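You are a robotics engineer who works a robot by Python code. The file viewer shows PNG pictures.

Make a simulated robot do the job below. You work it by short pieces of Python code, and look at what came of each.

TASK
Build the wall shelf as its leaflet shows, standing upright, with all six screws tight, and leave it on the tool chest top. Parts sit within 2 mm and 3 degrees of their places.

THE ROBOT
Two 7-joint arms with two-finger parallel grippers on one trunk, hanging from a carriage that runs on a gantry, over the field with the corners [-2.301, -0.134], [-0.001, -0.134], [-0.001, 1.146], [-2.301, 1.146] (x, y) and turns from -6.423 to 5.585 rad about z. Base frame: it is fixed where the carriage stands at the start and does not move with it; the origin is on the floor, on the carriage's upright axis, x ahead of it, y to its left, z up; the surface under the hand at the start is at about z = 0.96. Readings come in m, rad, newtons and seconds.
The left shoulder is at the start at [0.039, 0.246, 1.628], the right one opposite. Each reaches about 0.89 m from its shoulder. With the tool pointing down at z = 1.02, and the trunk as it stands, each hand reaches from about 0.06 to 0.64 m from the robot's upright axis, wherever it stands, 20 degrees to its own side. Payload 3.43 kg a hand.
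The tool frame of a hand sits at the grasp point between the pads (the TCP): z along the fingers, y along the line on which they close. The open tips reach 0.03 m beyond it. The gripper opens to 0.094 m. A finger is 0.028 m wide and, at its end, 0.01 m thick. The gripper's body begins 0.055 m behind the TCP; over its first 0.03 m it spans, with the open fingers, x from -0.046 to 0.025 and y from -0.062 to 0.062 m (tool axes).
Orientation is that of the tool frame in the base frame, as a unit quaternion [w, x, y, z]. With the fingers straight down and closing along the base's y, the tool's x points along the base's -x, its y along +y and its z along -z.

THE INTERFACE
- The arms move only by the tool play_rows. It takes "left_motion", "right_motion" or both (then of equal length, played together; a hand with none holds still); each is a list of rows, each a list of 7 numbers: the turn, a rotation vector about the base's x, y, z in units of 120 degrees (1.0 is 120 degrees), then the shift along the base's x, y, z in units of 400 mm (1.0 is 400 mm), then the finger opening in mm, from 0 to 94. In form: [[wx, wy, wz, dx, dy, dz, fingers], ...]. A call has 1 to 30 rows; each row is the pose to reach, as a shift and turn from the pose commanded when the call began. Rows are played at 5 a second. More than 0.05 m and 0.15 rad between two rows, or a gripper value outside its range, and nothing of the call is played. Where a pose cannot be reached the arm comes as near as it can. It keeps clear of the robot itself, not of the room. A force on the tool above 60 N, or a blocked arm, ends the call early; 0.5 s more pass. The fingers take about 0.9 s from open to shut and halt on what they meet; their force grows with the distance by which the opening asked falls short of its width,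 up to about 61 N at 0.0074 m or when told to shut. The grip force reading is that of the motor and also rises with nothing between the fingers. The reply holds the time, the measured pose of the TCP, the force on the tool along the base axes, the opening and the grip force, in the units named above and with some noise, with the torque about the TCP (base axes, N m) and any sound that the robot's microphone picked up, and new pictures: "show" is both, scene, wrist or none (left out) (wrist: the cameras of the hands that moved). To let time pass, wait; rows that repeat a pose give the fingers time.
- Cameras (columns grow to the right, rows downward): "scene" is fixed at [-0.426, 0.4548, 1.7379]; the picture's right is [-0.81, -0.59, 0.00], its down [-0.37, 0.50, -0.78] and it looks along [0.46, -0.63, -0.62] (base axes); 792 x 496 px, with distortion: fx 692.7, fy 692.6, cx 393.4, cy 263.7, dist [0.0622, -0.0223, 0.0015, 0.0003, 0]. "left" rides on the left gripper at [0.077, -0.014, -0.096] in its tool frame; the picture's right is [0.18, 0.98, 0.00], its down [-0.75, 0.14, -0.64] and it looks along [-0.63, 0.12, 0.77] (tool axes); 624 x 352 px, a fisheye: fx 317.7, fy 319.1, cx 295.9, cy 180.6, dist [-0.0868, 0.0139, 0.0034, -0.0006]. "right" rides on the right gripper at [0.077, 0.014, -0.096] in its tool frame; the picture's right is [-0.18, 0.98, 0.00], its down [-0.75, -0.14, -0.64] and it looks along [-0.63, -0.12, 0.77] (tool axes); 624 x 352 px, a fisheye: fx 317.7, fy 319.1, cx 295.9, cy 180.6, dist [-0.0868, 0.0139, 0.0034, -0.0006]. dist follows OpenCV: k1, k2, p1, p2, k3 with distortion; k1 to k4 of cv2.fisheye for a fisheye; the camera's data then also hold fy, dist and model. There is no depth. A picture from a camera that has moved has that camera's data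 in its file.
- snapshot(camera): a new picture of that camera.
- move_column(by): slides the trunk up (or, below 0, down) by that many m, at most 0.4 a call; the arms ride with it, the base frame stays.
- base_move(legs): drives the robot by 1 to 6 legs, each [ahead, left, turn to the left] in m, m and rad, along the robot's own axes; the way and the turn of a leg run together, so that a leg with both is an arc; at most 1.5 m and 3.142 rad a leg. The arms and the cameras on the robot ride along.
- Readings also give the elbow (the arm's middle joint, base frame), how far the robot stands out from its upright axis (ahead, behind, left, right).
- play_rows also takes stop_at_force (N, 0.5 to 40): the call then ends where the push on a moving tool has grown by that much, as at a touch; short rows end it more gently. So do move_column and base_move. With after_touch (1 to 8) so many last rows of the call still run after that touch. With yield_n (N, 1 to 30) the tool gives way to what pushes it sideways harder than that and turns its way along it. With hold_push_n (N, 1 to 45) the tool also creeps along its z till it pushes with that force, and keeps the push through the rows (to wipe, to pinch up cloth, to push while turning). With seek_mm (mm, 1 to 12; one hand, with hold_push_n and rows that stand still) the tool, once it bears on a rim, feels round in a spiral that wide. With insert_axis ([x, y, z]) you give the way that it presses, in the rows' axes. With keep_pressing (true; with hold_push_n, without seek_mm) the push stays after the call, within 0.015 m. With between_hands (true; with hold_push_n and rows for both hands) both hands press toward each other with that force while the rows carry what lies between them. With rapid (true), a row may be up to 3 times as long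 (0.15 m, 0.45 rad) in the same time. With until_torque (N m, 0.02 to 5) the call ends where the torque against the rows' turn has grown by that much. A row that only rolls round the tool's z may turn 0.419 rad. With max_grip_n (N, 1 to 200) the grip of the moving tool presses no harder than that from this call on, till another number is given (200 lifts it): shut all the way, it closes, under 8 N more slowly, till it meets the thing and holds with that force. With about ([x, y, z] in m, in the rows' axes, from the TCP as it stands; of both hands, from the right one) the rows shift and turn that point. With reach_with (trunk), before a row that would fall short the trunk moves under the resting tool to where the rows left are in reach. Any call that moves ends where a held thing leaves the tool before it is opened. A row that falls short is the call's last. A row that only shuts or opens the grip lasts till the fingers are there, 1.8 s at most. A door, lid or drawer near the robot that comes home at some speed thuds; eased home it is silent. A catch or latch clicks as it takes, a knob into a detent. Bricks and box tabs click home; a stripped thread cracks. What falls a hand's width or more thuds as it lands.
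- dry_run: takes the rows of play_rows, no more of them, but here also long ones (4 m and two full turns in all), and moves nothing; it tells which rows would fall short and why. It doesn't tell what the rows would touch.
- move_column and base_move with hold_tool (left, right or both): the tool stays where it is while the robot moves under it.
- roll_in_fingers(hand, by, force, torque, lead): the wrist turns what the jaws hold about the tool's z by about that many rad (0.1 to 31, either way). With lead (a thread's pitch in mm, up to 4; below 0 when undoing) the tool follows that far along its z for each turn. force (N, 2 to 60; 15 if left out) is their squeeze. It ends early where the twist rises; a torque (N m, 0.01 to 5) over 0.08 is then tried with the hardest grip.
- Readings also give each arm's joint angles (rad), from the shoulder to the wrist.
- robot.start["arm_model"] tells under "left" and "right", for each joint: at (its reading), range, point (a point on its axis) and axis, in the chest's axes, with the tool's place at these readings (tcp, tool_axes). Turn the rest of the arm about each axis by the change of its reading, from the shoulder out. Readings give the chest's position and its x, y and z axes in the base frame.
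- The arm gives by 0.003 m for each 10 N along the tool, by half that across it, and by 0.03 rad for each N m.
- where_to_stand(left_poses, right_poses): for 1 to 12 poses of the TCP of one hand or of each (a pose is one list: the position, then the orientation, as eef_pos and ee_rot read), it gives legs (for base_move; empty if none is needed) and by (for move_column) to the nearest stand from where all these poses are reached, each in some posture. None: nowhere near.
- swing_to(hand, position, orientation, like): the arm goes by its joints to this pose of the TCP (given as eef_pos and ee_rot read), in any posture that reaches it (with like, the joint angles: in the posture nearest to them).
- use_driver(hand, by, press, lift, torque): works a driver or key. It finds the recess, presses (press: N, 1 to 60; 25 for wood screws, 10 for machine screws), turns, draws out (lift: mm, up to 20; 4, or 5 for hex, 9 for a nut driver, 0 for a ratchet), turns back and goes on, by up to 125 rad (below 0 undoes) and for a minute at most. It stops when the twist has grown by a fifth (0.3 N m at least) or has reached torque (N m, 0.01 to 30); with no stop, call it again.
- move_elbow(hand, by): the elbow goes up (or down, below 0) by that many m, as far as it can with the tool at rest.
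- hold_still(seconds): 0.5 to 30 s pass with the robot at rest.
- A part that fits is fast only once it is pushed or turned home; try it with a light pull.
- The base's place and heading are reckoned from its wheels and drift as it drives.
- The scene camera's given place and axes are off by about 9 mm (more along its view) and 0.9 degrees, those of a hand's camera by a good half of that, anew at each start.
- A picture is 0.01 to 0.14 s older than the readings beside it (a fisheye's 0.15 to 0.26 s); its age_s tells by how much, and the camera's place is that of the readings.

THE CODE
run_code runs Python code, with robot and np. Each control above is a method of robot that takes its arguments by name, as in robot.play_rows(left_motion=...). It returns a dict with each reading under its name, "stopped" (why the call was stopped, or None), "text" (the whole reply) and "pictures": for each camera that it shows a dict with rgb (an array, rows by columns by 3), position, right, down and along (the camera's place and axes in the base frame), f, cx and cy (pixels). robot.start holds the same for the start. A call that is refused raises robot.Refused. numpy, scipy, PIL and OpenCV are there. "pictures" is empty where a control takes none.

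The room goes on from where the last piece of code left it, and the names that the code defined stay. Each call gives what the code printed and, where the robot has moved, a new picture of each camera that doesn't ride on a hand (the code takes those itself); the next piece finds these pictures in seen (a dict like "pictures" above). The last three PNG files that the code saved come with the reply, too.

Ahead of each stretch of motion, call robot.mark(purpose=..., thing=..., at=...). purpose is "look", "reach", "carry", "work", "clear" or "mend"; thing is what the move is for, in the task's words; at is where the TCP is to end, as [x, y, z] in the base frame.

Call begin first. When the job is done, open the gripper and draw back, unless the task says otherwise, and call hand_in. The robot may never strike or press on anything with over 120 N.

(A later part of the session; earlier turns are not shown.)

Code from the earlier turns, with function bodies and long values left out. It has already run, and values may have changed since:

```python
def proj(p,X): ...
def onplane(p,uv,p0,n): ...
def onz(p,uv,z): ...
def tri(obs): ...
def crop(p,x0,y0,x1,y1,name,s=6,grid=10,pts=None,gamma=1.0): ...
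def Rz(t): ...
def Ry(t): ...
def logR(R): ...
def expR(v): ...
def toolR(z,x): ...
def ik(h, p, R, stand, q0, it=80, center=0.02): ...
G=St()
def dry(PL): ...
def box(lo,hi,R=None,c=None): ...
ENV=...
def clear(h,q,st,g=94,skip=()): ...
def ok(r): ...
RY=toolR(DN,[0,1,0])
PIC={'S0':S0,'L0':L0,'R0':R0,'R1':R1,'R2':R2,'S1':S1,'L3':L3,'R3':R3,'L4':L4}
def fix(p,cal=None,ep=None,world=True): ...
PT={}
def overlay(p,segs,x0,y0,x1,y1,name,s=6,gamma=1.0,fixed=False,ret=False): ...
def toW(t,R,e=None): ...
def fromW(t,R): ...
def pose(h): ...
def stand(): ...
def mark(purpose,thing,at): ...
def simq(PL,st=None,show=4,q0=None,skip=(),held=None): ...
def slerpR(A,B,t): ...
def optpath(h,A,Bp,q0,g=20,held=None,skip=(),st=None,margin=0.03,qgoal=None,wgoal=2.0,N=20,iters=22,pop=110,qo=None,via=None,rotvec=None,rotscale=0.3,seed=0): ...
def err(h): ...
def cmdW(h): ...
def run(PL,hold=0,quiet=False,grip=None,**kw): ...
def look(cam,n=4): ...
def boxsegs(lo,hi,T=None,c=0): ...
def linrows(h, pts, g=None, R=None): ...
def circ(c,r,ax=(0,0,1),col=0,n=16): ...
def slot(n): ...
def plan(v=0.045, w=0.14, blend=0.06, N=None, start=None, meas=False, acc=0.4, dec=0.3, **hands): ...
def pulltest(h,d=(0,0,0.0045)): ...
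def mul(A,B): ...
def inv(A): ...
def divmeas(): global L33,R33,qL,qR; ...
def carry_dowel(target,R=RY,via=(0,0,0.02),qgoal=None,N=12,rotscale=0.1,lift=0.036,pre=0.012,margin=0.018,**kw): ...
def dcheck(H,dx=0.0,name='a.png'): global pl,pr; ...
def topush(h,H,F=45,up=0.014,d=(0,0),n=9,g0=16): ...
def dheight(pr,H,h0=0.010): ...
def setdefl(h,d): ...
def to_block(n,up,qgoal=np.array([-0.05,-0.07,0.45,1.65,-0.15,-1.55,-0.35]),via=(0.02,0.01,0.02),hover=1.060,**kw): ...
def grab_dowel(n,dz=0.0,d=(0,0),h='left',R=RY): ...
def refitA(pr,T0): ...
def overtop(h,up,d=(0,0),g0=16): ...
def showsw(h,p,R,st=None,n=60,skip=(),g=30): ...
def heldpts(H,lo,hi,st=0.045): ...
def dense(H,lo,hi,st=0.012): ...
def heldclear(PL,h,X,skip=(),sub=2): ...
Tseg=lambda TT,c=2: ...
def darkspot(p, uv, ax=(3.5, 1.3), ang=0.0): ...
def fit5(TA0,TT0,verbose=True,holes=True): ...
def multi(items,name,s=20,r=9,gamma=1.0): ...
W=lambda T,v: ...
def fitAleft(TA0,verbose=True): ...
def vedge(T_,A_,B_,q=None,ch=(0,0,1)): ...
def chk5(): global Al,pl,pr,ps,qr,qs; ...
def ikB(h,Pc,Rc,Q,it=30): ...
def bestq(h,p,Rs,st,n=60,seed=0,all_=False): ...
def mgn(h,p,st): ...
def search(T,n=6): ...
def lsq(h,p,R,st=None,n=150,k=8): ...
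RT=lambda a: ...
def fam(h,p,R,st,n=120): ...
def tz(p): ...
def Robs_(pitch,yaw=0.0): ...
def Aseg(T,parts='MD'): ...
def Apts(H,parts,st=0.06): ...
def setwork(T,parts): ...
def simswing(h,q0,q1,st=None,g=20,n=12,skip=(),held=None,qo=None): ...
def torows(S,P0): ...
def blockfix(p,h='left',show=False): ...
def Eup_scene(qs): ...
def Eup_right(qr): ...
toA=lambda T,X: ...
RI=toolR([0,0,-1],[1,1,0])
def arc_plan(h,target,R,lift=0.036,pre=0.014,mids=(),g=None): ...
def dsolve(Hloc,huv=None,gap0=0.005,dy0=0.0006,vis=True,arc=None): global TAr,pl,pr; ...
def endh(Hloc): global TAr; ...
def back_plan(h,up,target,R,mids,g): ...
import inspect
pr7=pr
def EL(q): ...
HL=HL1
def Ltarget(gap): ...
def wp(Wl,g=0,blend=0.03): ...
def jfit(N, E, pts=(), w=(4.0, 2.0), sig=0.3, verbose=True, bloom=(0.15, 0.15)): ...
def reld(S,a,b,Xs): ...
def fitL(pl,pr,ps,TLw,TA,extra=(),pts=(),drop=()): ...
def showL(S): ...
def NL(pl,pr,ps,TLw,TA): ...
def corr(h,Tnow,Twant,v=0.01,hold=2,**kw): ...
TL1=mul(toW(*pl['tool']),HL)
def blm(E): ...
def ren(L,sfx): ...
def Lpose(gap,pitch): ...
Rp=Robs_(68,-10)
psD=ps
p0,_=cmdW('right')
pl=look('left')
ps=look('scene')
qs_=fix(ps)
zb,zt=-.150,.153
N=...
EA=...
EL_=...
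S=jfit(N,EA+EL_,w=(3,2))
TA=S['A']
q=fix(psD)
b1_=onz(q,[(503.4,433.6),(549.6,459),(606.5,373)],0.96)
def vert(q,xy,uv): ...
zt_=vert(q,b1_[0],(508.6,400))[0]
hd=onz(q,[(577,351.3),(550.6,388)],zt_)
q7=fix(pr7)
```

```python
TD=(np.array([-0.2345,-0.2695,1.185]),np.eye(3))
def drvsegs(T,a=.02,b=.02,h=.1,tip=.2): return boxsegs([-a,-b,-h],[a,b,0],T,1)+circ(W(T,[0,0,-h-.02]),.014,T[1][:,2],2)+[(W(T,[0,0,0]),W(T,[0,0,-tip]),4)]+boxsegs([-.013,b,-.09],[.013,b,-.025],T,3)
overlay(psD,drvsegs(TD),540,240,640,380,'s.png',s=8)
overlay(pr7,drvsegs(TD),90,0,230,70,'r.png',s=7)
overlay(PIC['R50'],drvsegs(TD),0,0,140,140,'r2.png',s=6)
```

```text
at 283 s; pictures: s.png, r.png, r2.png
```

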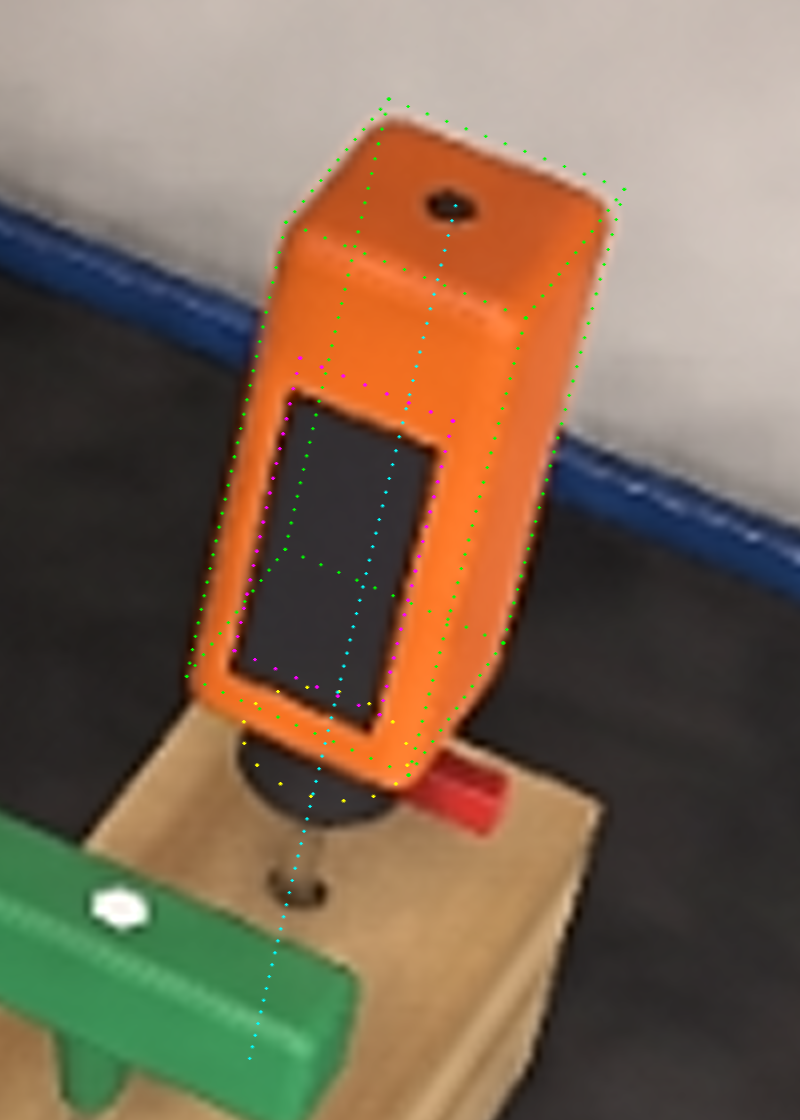

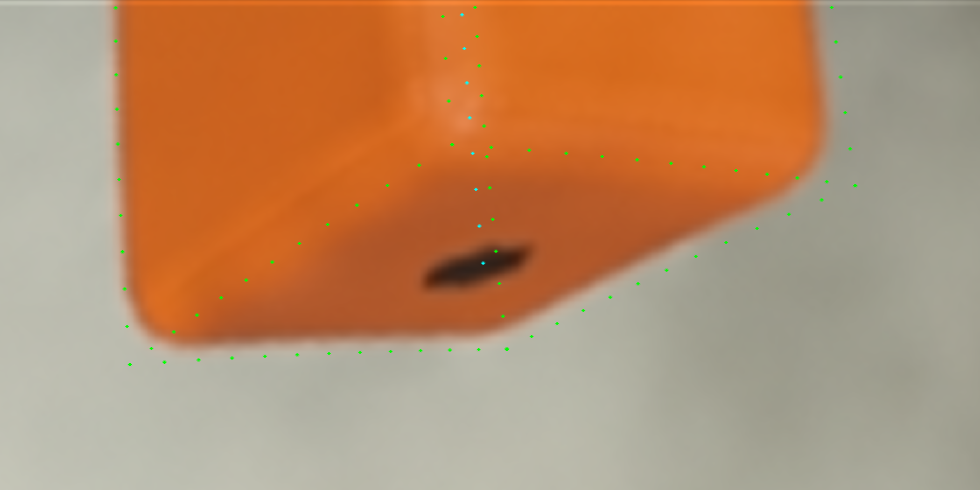

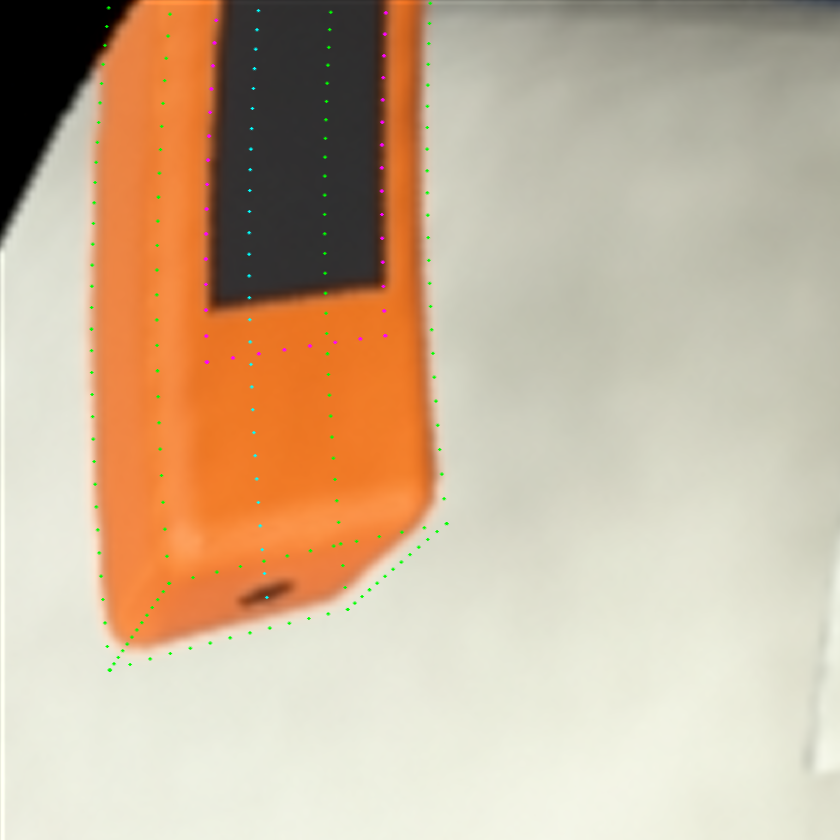

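```python
TD=(np.array([-0.2350,-0.2697,1.185]),np.eye(3))
RDV=toolR([0,0,-1],[1,0,0]); print(RDV)
ENV['driver']=box([-0.257,-0.292,0.9],[-0.213,-0.248,1.186]); ENV['dblock']=box([-0.272,-0.325,0.9],[-0.199,-0.13,1.031]); ENV['key']=box([-0.28,-0.197,0.9],[-0.195,-0.172,1.097])
setwork(TA,'MDTL'); st=stand()
for nm,p,Rs in(('grip',[-0.235,-0.2697,1.135],[0]),('lift',[-0.235,-0.2697,1.30],[0]),('M',[-0.02,-0.14,1.44],[0,45,90,-45]),('T',[0.114,-0.138,1.44],[0,45,90,-45])):
    for a in Rs:
        R=Rz(np.radians(a))@RDV
        q_,e,mg,pts=ik('right',np.array(p),R,st,np.array([1.6,0.4,-1.9,1.7,-0.8,0,-1.5]),80,0.0)
        print(nm,a,q_.round(2),round(e,4),round(mg,2),pts[3].round(2),clear('right',q_,st,50,('driver',))[:2])
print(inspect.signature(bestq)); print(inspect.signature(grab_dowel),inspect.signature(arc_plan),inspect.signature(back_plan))
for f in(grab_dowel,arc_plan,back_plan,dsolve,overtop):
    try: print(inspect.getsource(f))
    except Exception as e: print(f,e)
```

```text
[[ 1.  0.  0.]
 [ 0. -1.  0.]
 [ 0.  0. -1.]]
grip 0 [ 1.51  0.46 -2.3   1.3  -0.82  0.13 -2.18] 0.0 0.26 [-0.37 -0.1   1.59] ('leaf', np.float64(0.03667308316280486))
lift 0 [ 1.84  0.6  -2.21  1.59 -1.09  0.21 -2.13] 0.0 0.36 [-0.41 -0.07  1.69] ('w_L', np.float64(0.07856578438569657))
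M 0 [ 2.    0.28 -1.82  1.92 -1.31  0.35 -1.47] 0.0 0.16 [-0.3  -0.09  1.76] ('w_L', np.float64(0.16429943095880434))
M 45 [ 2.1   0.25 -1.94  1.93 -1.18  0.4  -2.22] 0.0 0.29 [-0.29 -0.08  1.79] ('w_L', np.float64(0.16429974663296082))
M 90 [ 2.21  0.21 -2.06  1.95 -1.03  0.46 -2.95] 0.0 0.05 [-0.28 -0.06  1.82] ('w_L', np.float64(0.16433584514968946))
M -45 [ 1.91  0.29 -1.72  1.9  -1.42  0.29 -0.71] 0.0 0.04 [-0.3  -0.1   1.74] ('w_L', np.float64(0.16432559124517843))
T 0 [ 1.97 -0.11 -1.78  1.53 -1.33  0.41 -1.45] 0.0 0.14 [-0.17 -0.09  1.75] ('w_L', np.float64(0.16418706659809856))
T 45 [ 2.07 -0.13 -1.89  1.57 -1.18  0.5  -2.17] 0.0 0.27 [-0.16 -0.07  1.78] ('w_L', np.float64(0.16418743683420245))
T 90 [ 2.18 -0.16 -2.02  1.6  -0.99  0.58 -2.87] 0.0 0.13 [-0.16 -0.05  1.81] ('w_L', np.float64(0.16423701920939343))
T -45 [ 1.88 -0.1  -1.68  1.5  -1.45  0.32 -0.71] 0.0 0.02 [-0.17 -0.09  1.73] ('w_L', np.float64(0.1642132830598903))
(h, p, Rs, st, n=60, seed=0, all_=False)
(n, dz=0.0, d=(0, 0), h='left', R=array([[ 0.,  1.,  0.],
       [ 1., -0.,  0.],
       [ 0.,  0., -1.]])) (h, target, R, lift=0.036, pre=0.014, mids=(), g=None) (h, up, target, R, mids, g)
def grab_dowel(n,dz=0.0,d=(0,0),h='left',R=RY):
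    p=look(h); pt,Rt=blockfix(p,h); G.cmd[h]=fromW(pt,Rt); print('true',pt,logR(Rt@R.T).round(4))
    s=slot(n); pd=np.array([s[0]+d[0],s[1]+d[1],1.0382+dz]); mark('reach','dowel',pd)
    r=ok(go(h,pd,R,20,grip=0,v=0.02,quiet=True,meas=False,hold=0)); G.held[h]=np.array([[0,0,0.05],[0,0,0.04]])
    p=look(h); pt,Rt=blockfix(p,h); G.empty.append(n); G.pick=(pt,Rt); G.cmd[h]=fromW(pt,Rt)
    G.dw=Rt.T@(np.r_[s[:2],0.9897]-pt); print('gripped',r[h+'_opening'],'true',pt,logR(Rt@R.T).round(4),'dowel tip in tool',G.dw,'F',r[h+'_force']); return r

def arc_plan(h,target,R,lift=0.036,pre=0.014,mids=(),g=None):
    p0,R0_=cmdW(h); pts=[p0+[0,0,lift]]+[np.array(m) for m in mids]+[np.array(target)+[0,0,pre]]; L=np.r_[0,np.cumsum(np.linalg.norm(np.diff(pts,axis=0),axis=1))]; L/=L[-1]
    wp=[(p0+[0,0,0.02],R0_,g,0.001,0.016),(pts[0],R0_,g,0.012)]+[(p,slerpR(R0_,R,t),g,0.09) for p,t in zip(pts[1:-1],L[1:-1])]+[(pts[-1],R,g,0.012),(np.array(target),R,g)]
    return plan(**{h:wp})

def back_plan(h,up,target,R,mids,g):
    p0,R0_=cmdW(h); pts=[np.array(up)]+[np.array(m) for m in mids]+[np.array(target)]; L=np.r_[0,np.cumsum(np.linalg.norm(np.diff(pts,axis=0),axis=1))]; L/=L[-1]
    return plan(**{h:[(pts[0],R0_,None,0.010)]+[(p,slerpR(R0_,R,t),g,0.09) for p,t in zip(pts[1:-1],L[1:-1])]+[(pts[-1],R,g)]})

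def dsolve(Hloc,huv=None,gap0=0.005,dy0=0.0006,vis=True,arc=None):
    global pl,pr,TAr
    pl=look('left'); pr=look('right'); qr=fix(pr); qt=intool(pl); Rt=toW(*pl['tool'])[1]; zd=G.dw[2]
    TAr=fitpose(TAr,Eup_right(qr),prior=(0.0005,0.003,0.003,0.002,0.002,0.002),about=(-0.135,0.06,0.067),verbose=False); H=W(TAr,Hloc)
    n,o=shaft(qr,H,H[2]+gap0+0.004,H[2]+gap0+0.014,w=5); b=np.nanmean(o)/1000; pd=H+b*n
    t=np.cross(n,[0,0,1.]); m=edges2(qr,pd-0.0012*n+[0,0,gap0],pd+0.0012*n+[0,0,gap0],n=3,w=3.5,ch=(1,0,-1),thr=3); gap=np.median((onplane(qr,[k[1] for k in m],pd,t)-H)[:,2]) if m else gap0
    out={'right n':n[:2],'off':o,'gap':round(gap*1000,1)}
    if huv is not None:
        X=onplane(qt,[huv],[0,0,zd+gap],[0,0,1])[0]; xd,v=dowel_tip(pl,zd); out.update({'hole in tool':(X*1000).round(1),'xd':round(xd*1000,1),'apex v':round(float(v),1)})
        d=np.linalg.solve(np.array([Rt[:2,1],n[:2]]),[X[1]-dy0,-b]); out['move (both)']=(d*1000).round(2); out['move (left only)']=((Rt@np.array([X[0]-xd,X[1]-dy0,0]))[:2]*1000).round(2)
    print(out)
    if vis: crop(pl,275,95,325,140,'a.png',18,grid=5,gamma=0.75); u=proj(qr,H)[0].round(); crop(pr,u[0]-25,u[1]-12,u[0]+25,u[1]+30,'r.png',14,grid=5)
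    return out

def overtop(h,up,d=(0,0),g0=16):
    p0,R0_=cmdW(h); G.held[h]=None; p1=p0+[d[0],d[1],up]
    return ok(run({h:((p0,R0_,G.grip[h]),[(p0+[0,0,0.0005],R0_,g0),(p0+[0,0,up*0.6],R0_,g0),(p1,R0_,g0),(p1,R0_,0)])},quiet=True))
at 283 s; pictures: none, as the robot has not moved
```

```python
Rhov=mul(TL1,inv(HL))[1]; pL,RL_=pose('left'); Rlev=Ry(0.007)@Rhov
print(logR(RL_@Rlev.T), err('left'))
cl=cmdW('left'); pLg=pL+[0,0,-0.0037]-np.array([0.0002,-0.0011,-0.0006])
# the reading now carries an offset against the command; keep it
Rcmd=Rlev@RL_.T@cl[1] if False else Rlev
p0,R0=cmdW('right'); pm=pose('right')[0]
hd=np.array([-0.235,-0.2697,1.25])
PL=plan(right=[(pm+[0,0,0.012],Rp,0,0.008,0.02),(pm+[-0.01,0,0.06],Rp,0,0.03),(np.array([-0.05,-0.15,1.38]),toolR([0.1,0,-1],[-0.6,-0.8,0]),20,0.08),(np.array([-0.18,-0.235,1.35]),toolR([0,0,-1],[0.7,-0.7,0]),50,0.08),(hd+[0,0,0.03],RDV,62,0.03),(hd,RDV,62)])
n=len(PL['right'][1]); Sl=[]
for i in range(n):
    t=np.clip((i-2)/3,0,1); Sl.append((cl[0]+(pLg-cl[0])*t,slerpR(cl[1],Rcmd,t),34.0 if i<7 else 0.0))
PL['left']=((cl[0],cl[1],34.0),Sl)
qs=simq({'right':PL['right']},show=3); r=dry(PL)
```

```text
[-0.0004  0.0146  0.0024] [ 0.3 -3.  -0.5 -0.6 17.8 -1.9]
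right
  2 [ 0.044 -0.087  1.309] e0.000 mg0.23 [ 1.31  0.4  -1.53  2.05 -1.24 -0.33  1.76] el[-0.34 -0.1   1.55] w_L 0.030 oth0.06 cg0.185 
  5 [ 0.012 -0.106  1.35 ] e0.000 mg0.13 [ 1.44  0.44 -1.5   2.04 -1.34 -0.13  1.45] el[-0.35 -0.1   1.59] w_L 0.071 oth0.07 cg0.178 
  8 [-0.02  -0.129  1.365] e0.000 mg0.05 [ 1.53  0.45 -1.52  1.98 -1.41 -0.01  1.01] el[-0.36 -0.1   1.62] w_L 0.086 oth0.09 cg0.177 
  11 [-0.053 -0.152  1.376] e0.000 mg0.00 [ 1.61  0.47 -1.57  1.93 -1.47  0.05  0.55] el[-0.36 -0.1   1.64] w_L 0.098 oth0.11 cg0.182 
  14 [-0.09  -0.176  1.371] e0.000 mg0.01 [ 1.64  0.53 -1.63  1.88 -1.46  0.08  0.02] el[-0.38 -0.09  1.65] w_L 0.093 oth0.12 cg0.186 
  17 [-0.128 -0.201  1.362] e0.000 mg0.02 [ 1.67  0.58 -1.7   1.81 -1.45  0.09 -0.51] el[-0.4  -0.09  1.65] w_L 0.086 oth0.13 cg0.187 
  20 [-0.165 -0.225  1.353] e0.000 mg0.05 [ 1.69  0.62 -1.77  1.74 -1.42  0.09 -1.03] el[-0.41 -0.08  1.66] w_L 0.079 oth0.14 cg0.186 
  23 [-0.197 -0.246  1.328] e0.000 mg0.11 [ 1.69  0.65 -1.85  1.67 -1.35  0.08 -1.55] el[-0.42 -0.07  1.65] w_L 0.062 oth0.15 cg0.184 
  26 [-0.226 -0.264  1.291] e0.000 mg0.21 [ 1.67  0.65 -1.94  1.57 -1.26  0.08 -2.06] el[-0.42 -0.07  1.64] w_L 0.061 oth0.18 cg0.183 
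  29 [-0.235 -0.27   1.25 ] e0.000 mg0.29 [ 1.61  0.63 -1.99  1.5  -1.17  0.06 -2.23] el[-0.42 -0.08  1.63] driver 0.035 oth0.18 cg0.182 
30 rows; dry: every row is in reach
at 283 s; pictures: scene
```

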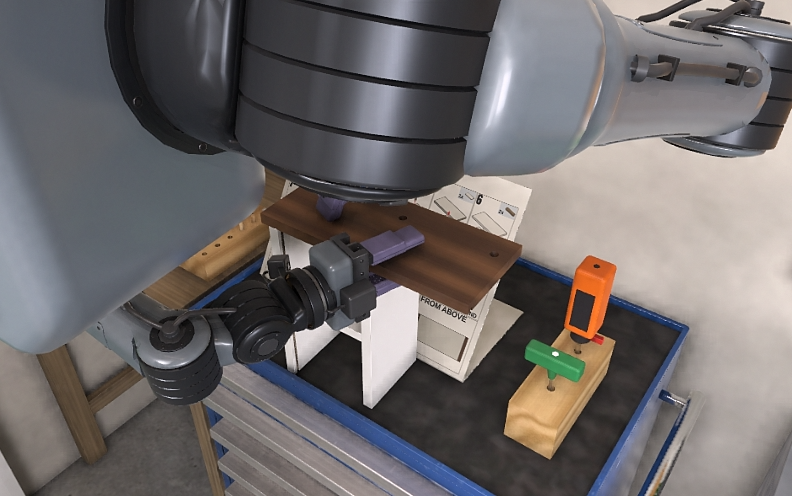

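```python
Rcmd=Ry(-0.0146)@cl[1]; pLg=cl[0]+[0,0,-0.0037]; Sl=[]
for i in range(n):
    t=np.clip((i-2)/3,0,1); Sl.append((cl[0]+(pLg-cl[0])*t,slerpR(cl[1],Rcmd,t),34.0 if i<n-6 else 0.0))
PL['left']=((cl[0],cl[1],34.0),Sl)
mark('reach','electric driver',hd)
ok(run(PL))
pl_a=look('left')
mark('work','left side',pLg+[0,0,0.004])
r=pulltest('left',(0,0,0.005)); print(r['left_force'],r['left_ft_torque'])
pl=look('left'); pr=look('right'); ps=look('scene')
crop(pl,200,0,350,160,'l.png',s=5,gamma=0.6); crop(ps,245,170,525,320,'s.png',s=5,gamma=0.8)
overlay(pr,drvsegs(TD),200,0,420,260,'r.png',s=4)
```

```text
t 289.8 stopped: None
  > left joints allow a turn about the tool's z of: [1.571, -4.887]
  > right joints allow a turn about the tool's z of: [5.236, -0.873]
  > stops so far: 1
  right p [-0.2328, -0.2724, 1.2502] F [-0.1, 0.3, 0.5] T [-0.03, 0.02, 0.01] open 0.0619 gf 0.1 q [1.756, 0.562, -2.248, 1.525, -1.002, 0.182, -2.135] el [-0.3983, -0.0857, 1.663]
  left p [-0.0575, -0.0735, 1.2368] F [0.5, -0.6, 0.2] T [-0.04, 0.04, 0.0] open 0.0193 gf 60.9 q [0.138, 0.276, -1.571, 1.724, 1.185, -0.084, -1.407] el [0.3042, 0.2019, 1.2972]
  pose right [-0.2343 -0.2701  1.251 ] err [ 0.7 -0.4  1.   1.6  1.7 -1.4]
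  pose left [-0.0576 -0.0721  1.2362] err [ 0.1  0.6 -0.1 -1.3 20.4 -1.3]
pull: mean force [0.39, 0.55, -8.5] pose [-0.0577 -0.0725  1.2398]
[-0.2, -0.3, -9.3] [0.2, 0.44, 0.05]
at 291 s; pictures: scene, l.png, s.png, r.png
```

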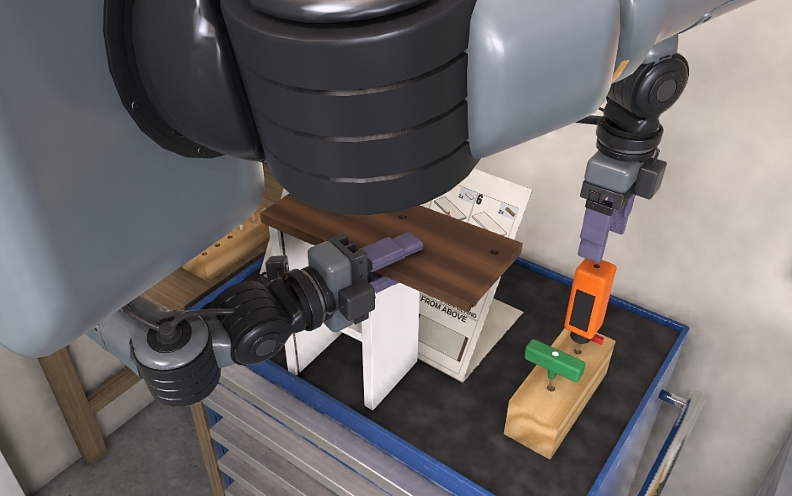

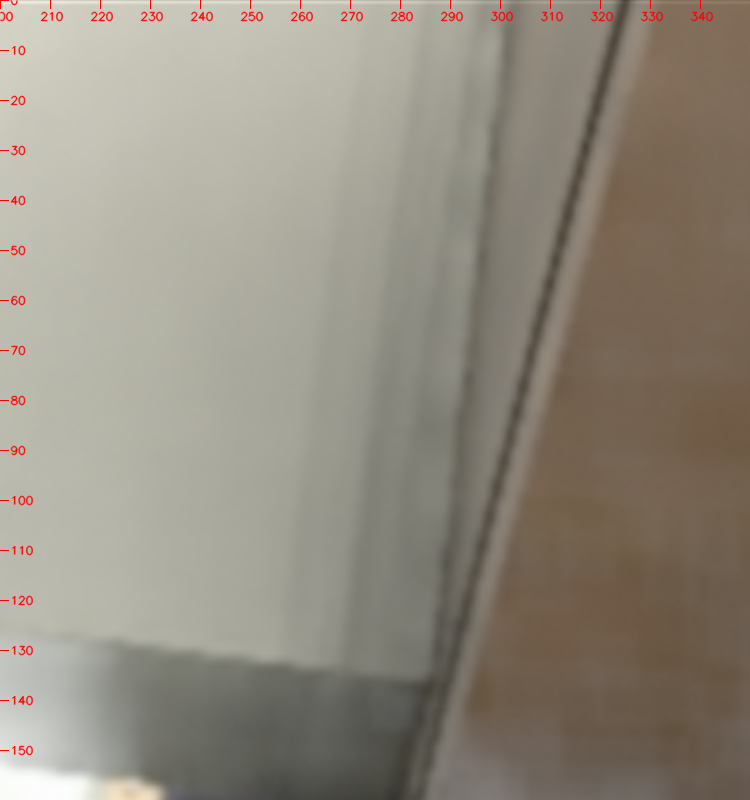

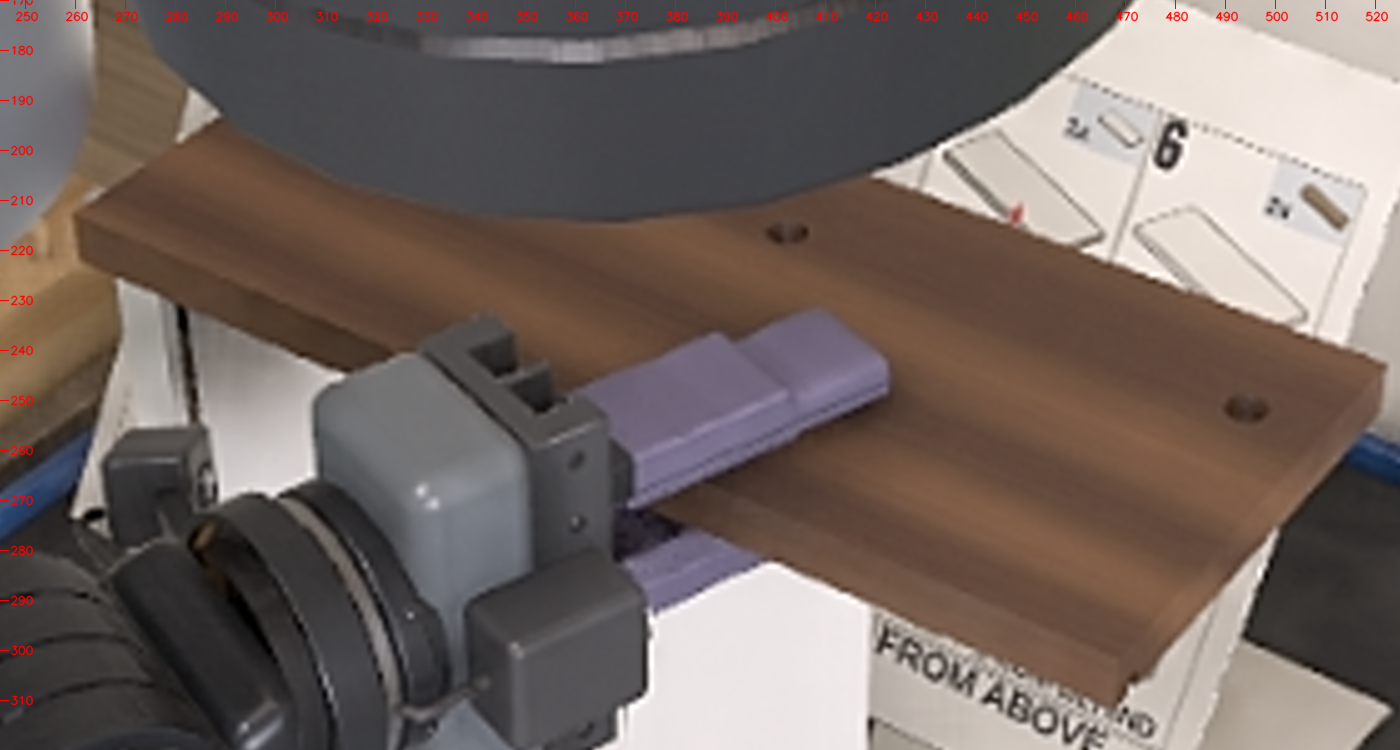

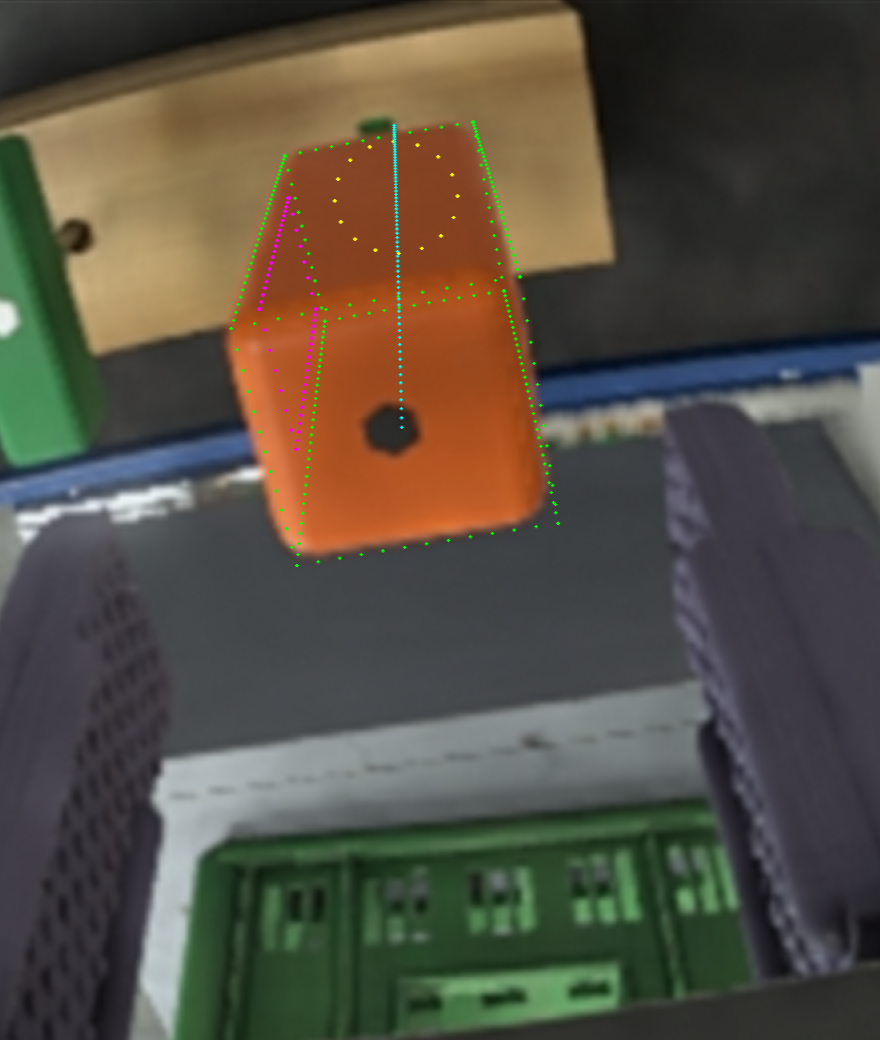

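```python
c=cmdW('left'); G.cmd['left']=fromW(c[0]+np.array([0.1,0.6,-0.1])/1000,expR(np.array([-1.3,20.4,-1.3])/1000)@c[1])
c=cmdW('left'); print(c[0],slot('b1'),PT['sb1'],PT['sc1'],G.empty)
pa=c[0]+[0,0,-0.005]; pb=pa-c[1][:,2]*0.075
ql=ik('left',pb,c[1],stand(),np.array(G.r['left_joint angles']),30,0.0)[0]; print(ql)
hv=np.r_[slot('b1')[:2],1.078]
Wp=optpath('left',(pb,c[1]),(hv+[0,0,0.02],RY),ql,g=24,margin=0.03,via=[0.02,0.06,0.08],qgoal=np.array([1.3,0.9,-2.0,1.5,-0.5,0.2,1.3]),wgoal=0.3)
```

```text
[-0.0576 -0.0721  1.2412] [ 0.4226 -0.1604  1.0146] [ 0.4225 -0.1604  1.0147] [ 0.4525 -0.1605  1.0144] ['b0', 'a0', 'a1', 'a2', 'c0', 'b4']
[ 0.0326  0.355  -1.6624  1.8249  1.2874  0.0275 -1.4716]
opt cost 7.24 min clear 0.028 q end [ 0.78  0.93 -1.2   1.32 -1.17 -0.35  1.75]
at 291 s; pictures: none, as the robot has not moved
```

```python
def mkPL():
    PL=plan(left=[(pb+[0,0,0],c[1],36,0.02,0.03)]+[(p,R,36-16*min(1,i/6),0.03) for i,(p,R) in enumerate(Wp)]+[(hv,RY,20)],start={'left':(pa,c[1],36.0)})
    P0,S_=PL['left']; return {'left':((c[0],c[1],0.0),[(pa,c[1],0.0),(pa,c[1],36.0)]+S_)}
PL=mkPL(); qs=simq(PL,show=3); r=dry(PL)
```

```text
left
  2 [-0.054 -0.06   1.236] e0.000 mg0.26 [ 0.12  0.29 -1.59  1.74  1.2  -0.07 -1.42] el[0.31 0.21 1.3 ] w_L 0.008 oth0.21 cg0.182 
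  5 [-0.011  0.006  1.227] e0.000 mg0.19 [ 0.01  0.42 -1.66  1.87  1.28  0.01 -1.38] el[0.35 0.25 1.31] w_L 0.016 oth0.29 cg0.182 
  8 [0.086 0.028 1.186] e0.000 mg0.28 [-0.02  0.73 -1.64  2.03  1.19 -0.11 -0.93] el[0.44 0.26 1.35] w_T 0.032 oth0.38 cg0.180 
  11 [0.176 0.014 1.152] e0.000 mg0.40 [ 0.06  1.02 -1.59  2.11  0.94 -0.31 -0.36] el[0.51 0.25 1.42] w_T 0.043 oth0.38 cg0.170 
  14 [ 0.252 -0.043  1.126] e0.000 mg0.44 [ 0.26  1.2  -1.48  2.07  0.42 -0.47  0.37] el[0.55 0.22 1.48] w_T 0.091 oth0.38 cg0.164 
  17 [ 0.322 -0.096  1.105] e0.000 mg0.60 [ 0.46  1.23 -1.34  1.91 -0.22 -0.45  1.03] el[0.55 0.19 1.5 ] block 0.066 oth0.38 cg0.174 
  20 [ 0.378 -0.13   1.097] e0.000 mg0.70 [ 0.62  1.12 -1.24  1.68 -0.76 -0.4   1.47] el[0.54 0.15 1.49] block 0.044 oth0.38 cg0.182 
  23 [ 0.418 -0.157  1.097] e0.000 mg0.34 [ 0.77  0.96 -1.2   1.37 -1.13 -0.35  1.73] el[0.51 0.1  1.48] block 0.047 oth0.38 cg0.185 
  25 [ 0.423 -0.16   1.078] e0.000 mg0.34 [ 0.77  0.9  -1.21  1.26 -1.12 -0.34  1.71] el[0.5  0.09 1.47] block 0.028 oth0.38 cg0.185 
26 rows; dry: every row is in reach
at 291 s; pictures: scene
```

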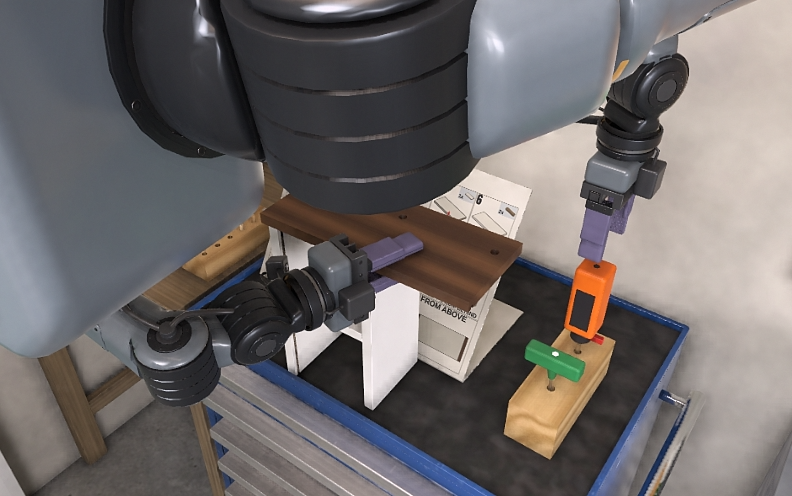

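```python
prD=pr; psD2=ps
qr=fix(pr); qs_=fix(ps)
crop(pr,270,20,350,150,'r.png',s=7); crop(ps,560,170,640,360,'s.png',s=5)
X,res=tri([(qr,(297.75,107.25)),(qs_,(596.4,265.8))]); print(X,res,toW(*pr['tool'])[0])
print(onz(qr,[(297.75,107.25)],1.185))
```

```text
[-0.2345 -0.2682  1.1857] [array([-0.2, -0.3]), array([ 0.2, -0. ])] [-0.2339 -0.2698  1.2516]
[[-0.2351 -0.2682  1.185 ]]
at 291 s; pictures: r.png, s.png
```

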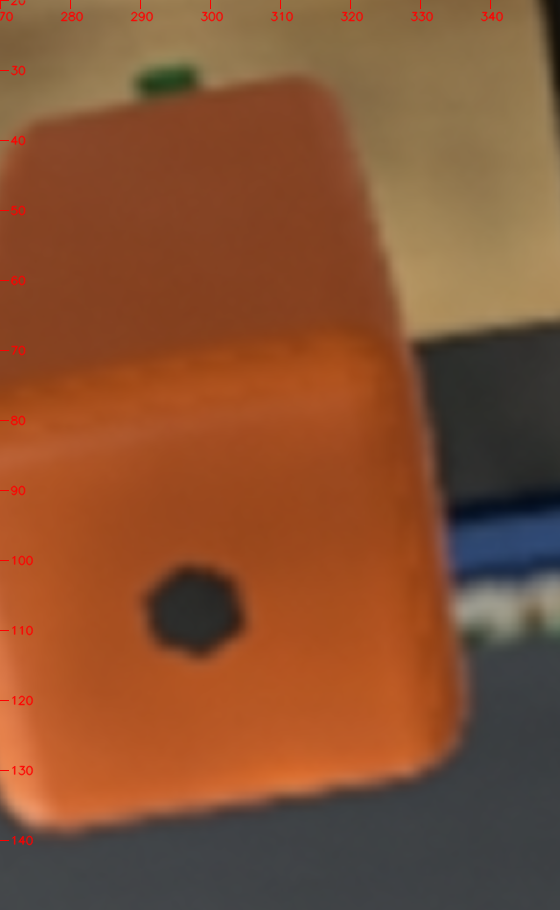

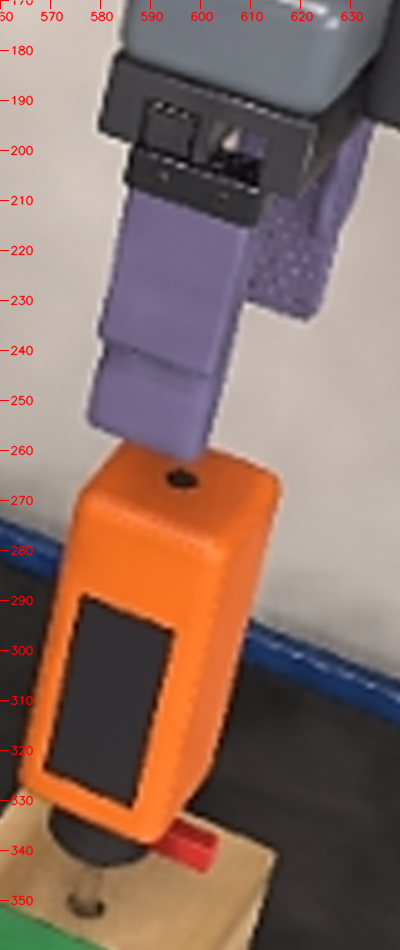

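```python
mark('reach','screw',hv)
ok(run(PL,hold=1))
pl=look('left'); ps=look('scene')
pt,Rt=blockfix(pl,'left'); print(pt,logR(Rt@RY.T))
crop(pl,220,20,380,180,'l.png',s=6)
TAb=TA
qs_=fix(ps); N={'s':dict(q=qs_,prior=(1e-5,)*6),'A':dict(T=TA,prior=(.0004,.002,.002,.01,.002,.002),about=(0,.06,.067))}
def EsL(zb=-.1505,zt=.1535): return [('s','A',[.135,.01,-.0075],[.135,.11,-.0075]),('s','A',[-.06,0,-.0075],[.12,0,-.0075]),('s','A',[-.1,.13,.1415],[.10,.13,.1415]),('s','A',[0,.117,.0075],[.125,.117,.0075]),('s','A',[.135,.03,.1265],[.135,.115,.1265]),('s','A',[-.135,.130,-.145],[-.135,.130,-.02]),('s','A',[-.135,.130,.02],[-.135,.130,.12]),('s','A',[-.150,0,-.145],[-.150,0,-.08]),('s','A',[-.15,.09,zt],[-.15,.128,zt]),('s','A',[-.135,.02,zb],[-.135,.115,zb])]
S=jfit(N,EsL(),w=(3,2)); TA=S['A']; print(TA[0],logR(TA[1]@Ry(-np.pi/2)))
```

```text
t 296.7 stopped: None
  > left joints allow a turn about the tool's z of: [5.236, -5.934]
  > stops so far: 1
  left p [0.4232, -0.1623, 1.0787] F [-0.7, -0.3, 0.0] T [0.03, -0.01, 0.01] open 0.0202 gf 0.0 q [0.667, 0.873, -1.023, 1.237, -1.178, -0.426, 1.644] el [0.4908, 0.0973, 1.4486]
  pose left [ 0.4228 -0.1626  1.0789] err [ 0.2 -2.2  0.9 -1.   1.6 -0.3]
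6 marks [-7. -3.]
shift [ 4.79  0.68  2.68  0.14 -0.88 -2.07] sd [0.39 0.41 0.61 1.96 1.96 1.72] res [ 0.2  0.1  0.2 -0.3 -0.1 -0.2 -0.3 -0.2  0.1  0.4 -0.2  0.1]
[ 0.4275 -0.1619  1.0816] [-0.0008  0.0007 -0.0024]
s [ 0. -0.  0. -0. -0.  0.]
A [ 0.8   1.16 -1.57 -6.06 -0.52 -1.01]
bloom 0.08 [(14, 0.0, 0.04), (10, 0.12, 0.44), (14, -0.28, 0.06), (14, 0.06, 0.12), (14, 0.0, 0.04), (14, -0.02, 0.27), (14, -0.11, 0.27), (14, -0.08, 0.13), (14, -0.07, 0.41), (14, 0.07, 0.36)]
[-0.0177 -0.1761  1.0929] [-0.0036 -0.0014  0.0267]
at 297 s; pictures: scene, l.png
```

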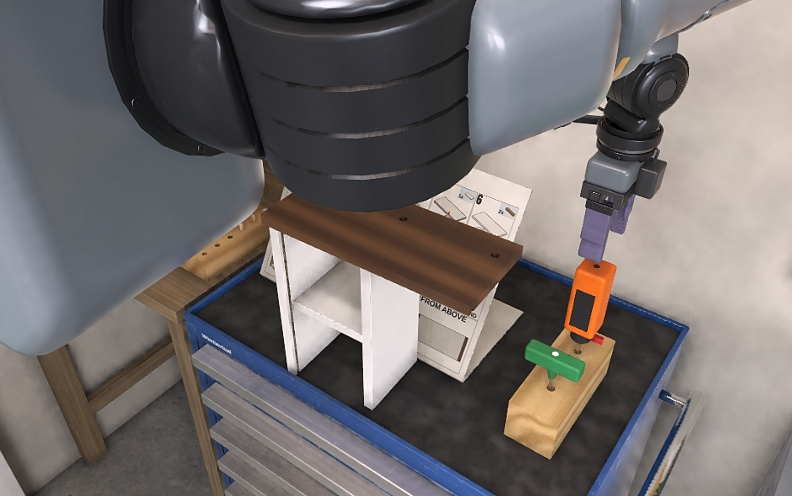

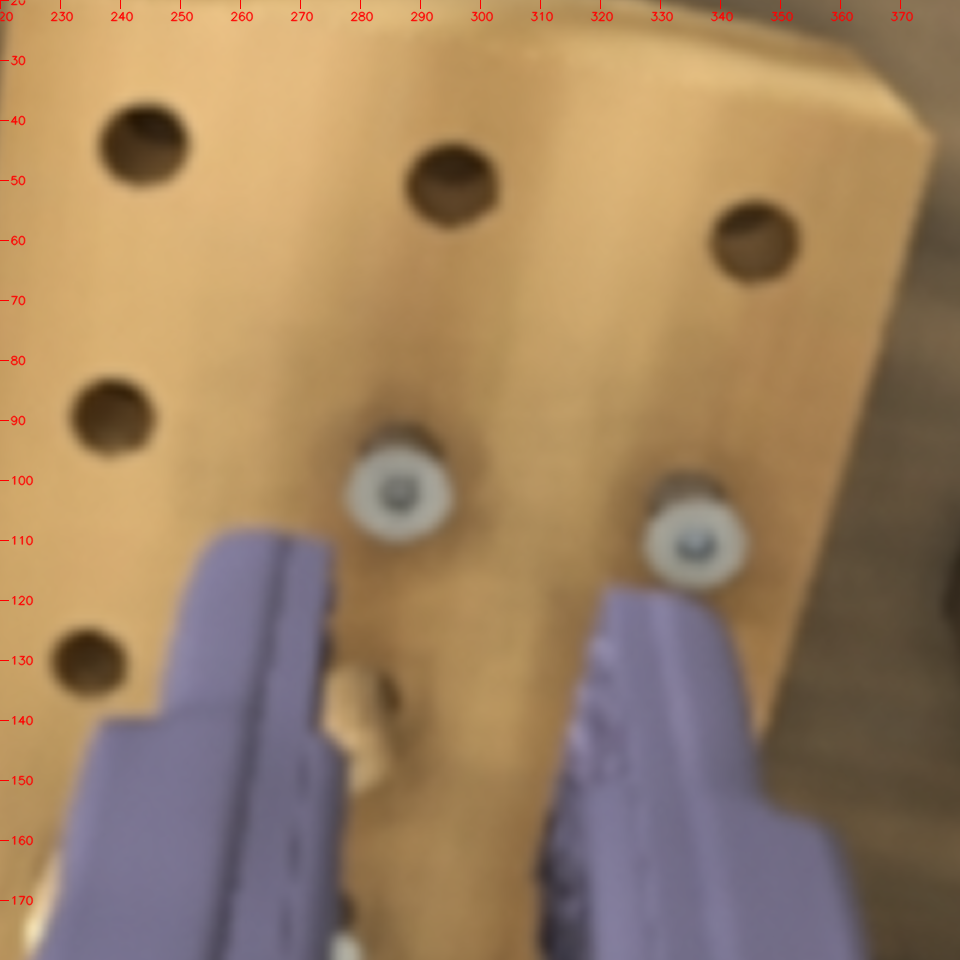

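```python
def grab_screw(n,dz=-0.0005,h='left',R=RY,fixed=None):
    if fixed is None: p=look(h); pt,Rt=blockfix(p,h)
    else: pt,Rt=fixed
    G.cmd[h]=fromW(pt,Rt); print('true',pt,logR(Rt@R.T).round(4))
    s=slot(n); pd=np.array([s[0],s[1],1.0382+dz]); mark('reach','screw',pd)
    PL=plan(v=0.02,blend=0.008,**{h:[(pd+[0,0,0.016],R,20),(pd,R,20)]})
    r=ok(run(PL,grip={h:0},quiet=True)); G.held[h]=np.array([[0,0,0.07],[0,0,0.055],[0,0,0.04]])
    p=look(h); pt,Rt=blockfix(p,h); G.empty.append(n); G.pick=(pt,Rt); G.cmd[h]=fromW(pt,Rt)
    G.sw=Rt.T@(np.r_[s[:2],1.0146]-pt); print('gripped',r[h+'_opening'],'true',pt,logR(Rt@R.T).round(4),'head in tool',G.sw,'F',r[h+'_force']); return p
p_=grab_screw('b1',fixed=(pt,Rt))
crop(p_,240,60,360,180,'l.png',s=8)
```

```text
true [ 0.4275 -0.1619  1.0816] [-0.0008  0.0007 -0.0024]
3 marks [-7. -5.]
shift [ 4.49 -0.73 -0.32  0.55 -0.88 -2.2 ] sd [0.33 0.34 0.52 1.95 1.96 1.73] res [ 0.3 -0.1 -0.4 -0.4  0.   0.5]
gripped 0.0081 true [ 0.4233 -0.1625  1.0362] [-0.003  -0.0026 -0.0031] head in tool [ 0.0022 -0.0008  0.0216] F [0.4, 0.4, 5.8]
at 299 s; pictures: scene, l.png
```

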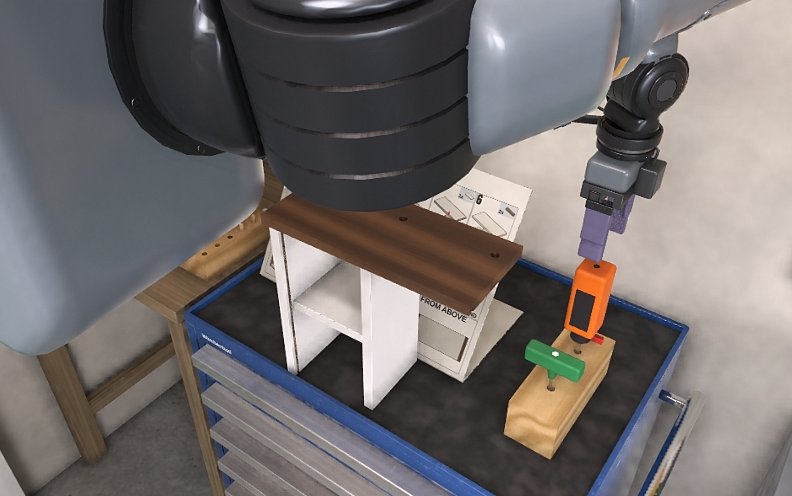

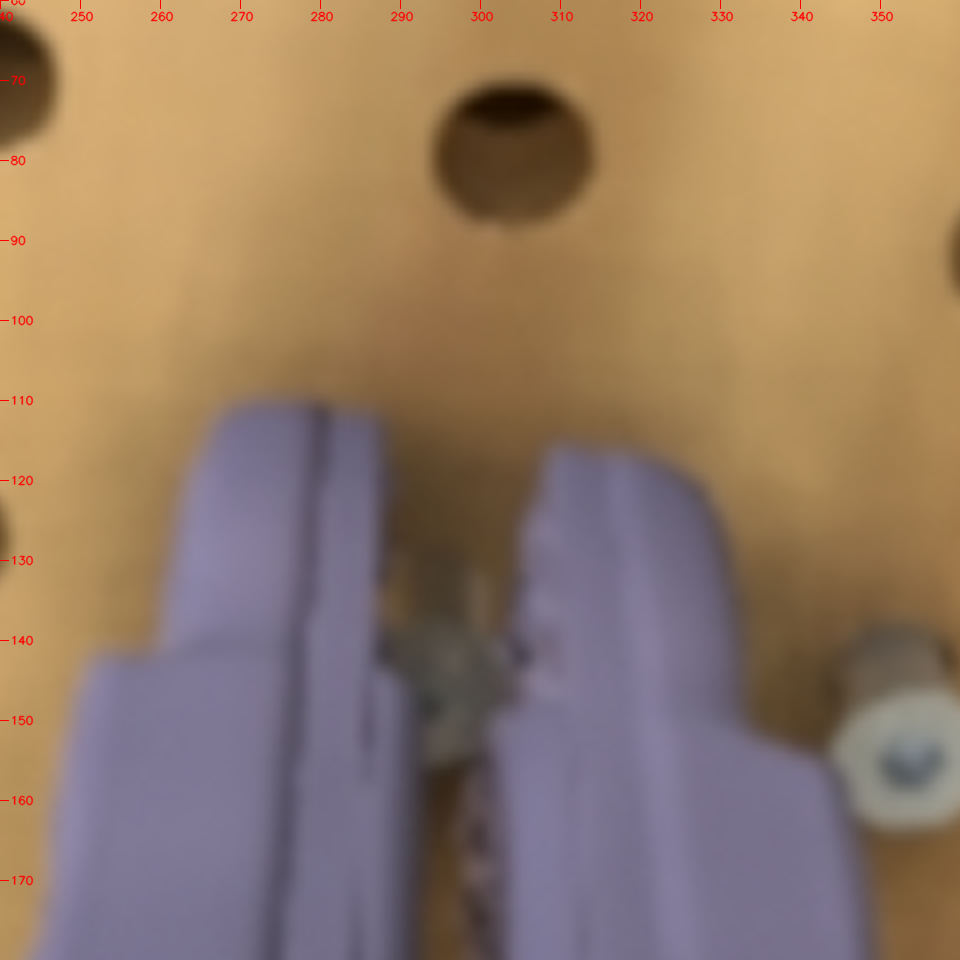

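```python
def fitA(ps,T,E,prior=(.0002,.003,.003,.02,.0005,.0005),verbose=False):
    S=jfit({'s':dict(q=fix(ps),prior=(1e-5,)*6),'A':dict(T=T,prior=prior,about=(0,.06,.067))},E,w=(3,2),verbose=verbose); return S['A']
TA=fitA(ps,(np.array([-0.0177,-0.1755,1.0945]),Rz(0.025)@Ry(np.pi/2)),EsL(),verbose=True); print(TA[0],logR(TA[1]@Ry(-np.pi/2)))
setwork(TA,'MDTL'); HT=W(TA,[-.15,.0345,.134]); HM=W(TA,[-.15,.0345,0]); print(HT,HM,RI)
tg=HT+[0.0045,0,0.078]
PL=arc_plan('left',tg,RI,lift=0.062,mids=[(0.38,-0.14,1.25),(0.25,-0.135,1.36)])
qs=simq(PL,show=2); r=dry(PL)
```

```text
s [ 0. -0.  0. -0. -0.  0.]
A [ 0.99  0.65 -0.89 -0.02 -0.16 -0.25]
bloom -0.04 [(14, 0.21, 0.08), (10, 0.04, 0.3), (14, -0.37, 0.09), (14, -0.03, 0.16), (14, 0.11, 0.07), (14, -0.04, 0.28), (14, -0.17, 0.22), (14, -0.21, 0.13), (14, -0.38, 0.53), (14, 0.14, 0.38)]
[-0.0186 -0.1749  1.0935] [-0.0002 -0.0002  0.025 ]
[ 0.1145 -0.137   1.2435] [-0.0195 -0.1403  1.2435] [[ 0.7071  0.7071  0.    ]
 [ 0.7071 -0.7071  0.    ]
 [ 0.      0.     -1.    ]]
left
  1 [ 0.423 -0.163  1.065] e0.000 mg0.32 [ 0.65  0.85 -1.03  1.19 -1.14 -0.43  1.61] el[0.49 0.09 1.45] block 0.015 oth0.38 cg0.183 | held block -0.025
  3 [ 0.412 -0.156  1.139] e0.000 mg0.14 [ 0.7   0.95 -0.97  1.44 -1.33 -0.44  1.74] el[0.51 0.1  1.47] block 0.089 oth0.38 cg0.181 | held block 0.049
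  5 [ 0.383 -0.145  1.222] e0.011 mg0.00 [ 0.88  1.04 -1.07  1.71 -1.47 -0.34  1.87] el[0.53 0.1  1.52] leaf 0.135 oth0.38 cg0.177 | held leaf 0.131
  6 [ 0.359 -0.141  1.259] e0.016 mg0.00 [ 1.09  1.06 -1.27  1.83 -1.47 -0.25  1.94] el[0.53 0.08 1.55] leaf 0.148 oth0.38 cg0.178 | held leaf 0.139
  7 [ 0.329 -0.138  1.292] e0.015 mg0.00 [ 1.32  1.04 -1.47  1.93 -1.47 -0.16  2.02] el[0.53 0.06 1.58] w_L 0.153 oth0.38 cg0.178 | held leaf 0.155
  8 [ 0.295 -0.137  1.32 ] e0.009 mg0.00 [ 1.5   0.98 -1.62  2.   -1.47 -0.08  2.08] el[0.51 0.04 1.61] w_L 0.142 oth0.36 cg0.177 | held w_L 0.153
  9 [ 0.256 -0.136  1.341] e0.003 mg0.00 [ 1.62  0.89 -1.7   2.04 -1.47 -0.02  2.14] el[0.49 0.02 1.64] w_L 0.118 oth0.34 cg0.176 | held w_L 0.121
  11 [ 0.17  -0.136  1.345] e0.000 mg0.01 [ 1.64  0.65 -1.71  2.02 -1.46  0.01  2.19] el[ 0.43 -0.04  1.64] w_L 0.071 oth0.27 cg0.177 | held w_L 0.045
  13 [ 0.119 -0.137  1.329] e0.000 mg0.03 [ 1.61  0.5  -1.72  1.95 -1.43 -0.02  2.19] el[ 0.39 -0.06  1.64] w_L 0.054 oth0.23 cg0.178 | held w_L 0.014
  14 [ 0.119 -0.137  1.322] e0.000 mg0.04 [ 1.6   0.5  -1.73  1.94 -1.42 -0.03  2.18] el[ 0.39 -0.06  1.63] w_L 0.046 oth0.23 cg0.179 | held w_L 0.006
15 rows; dry: every row is in reach
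at 299 s; pictures: scene
```

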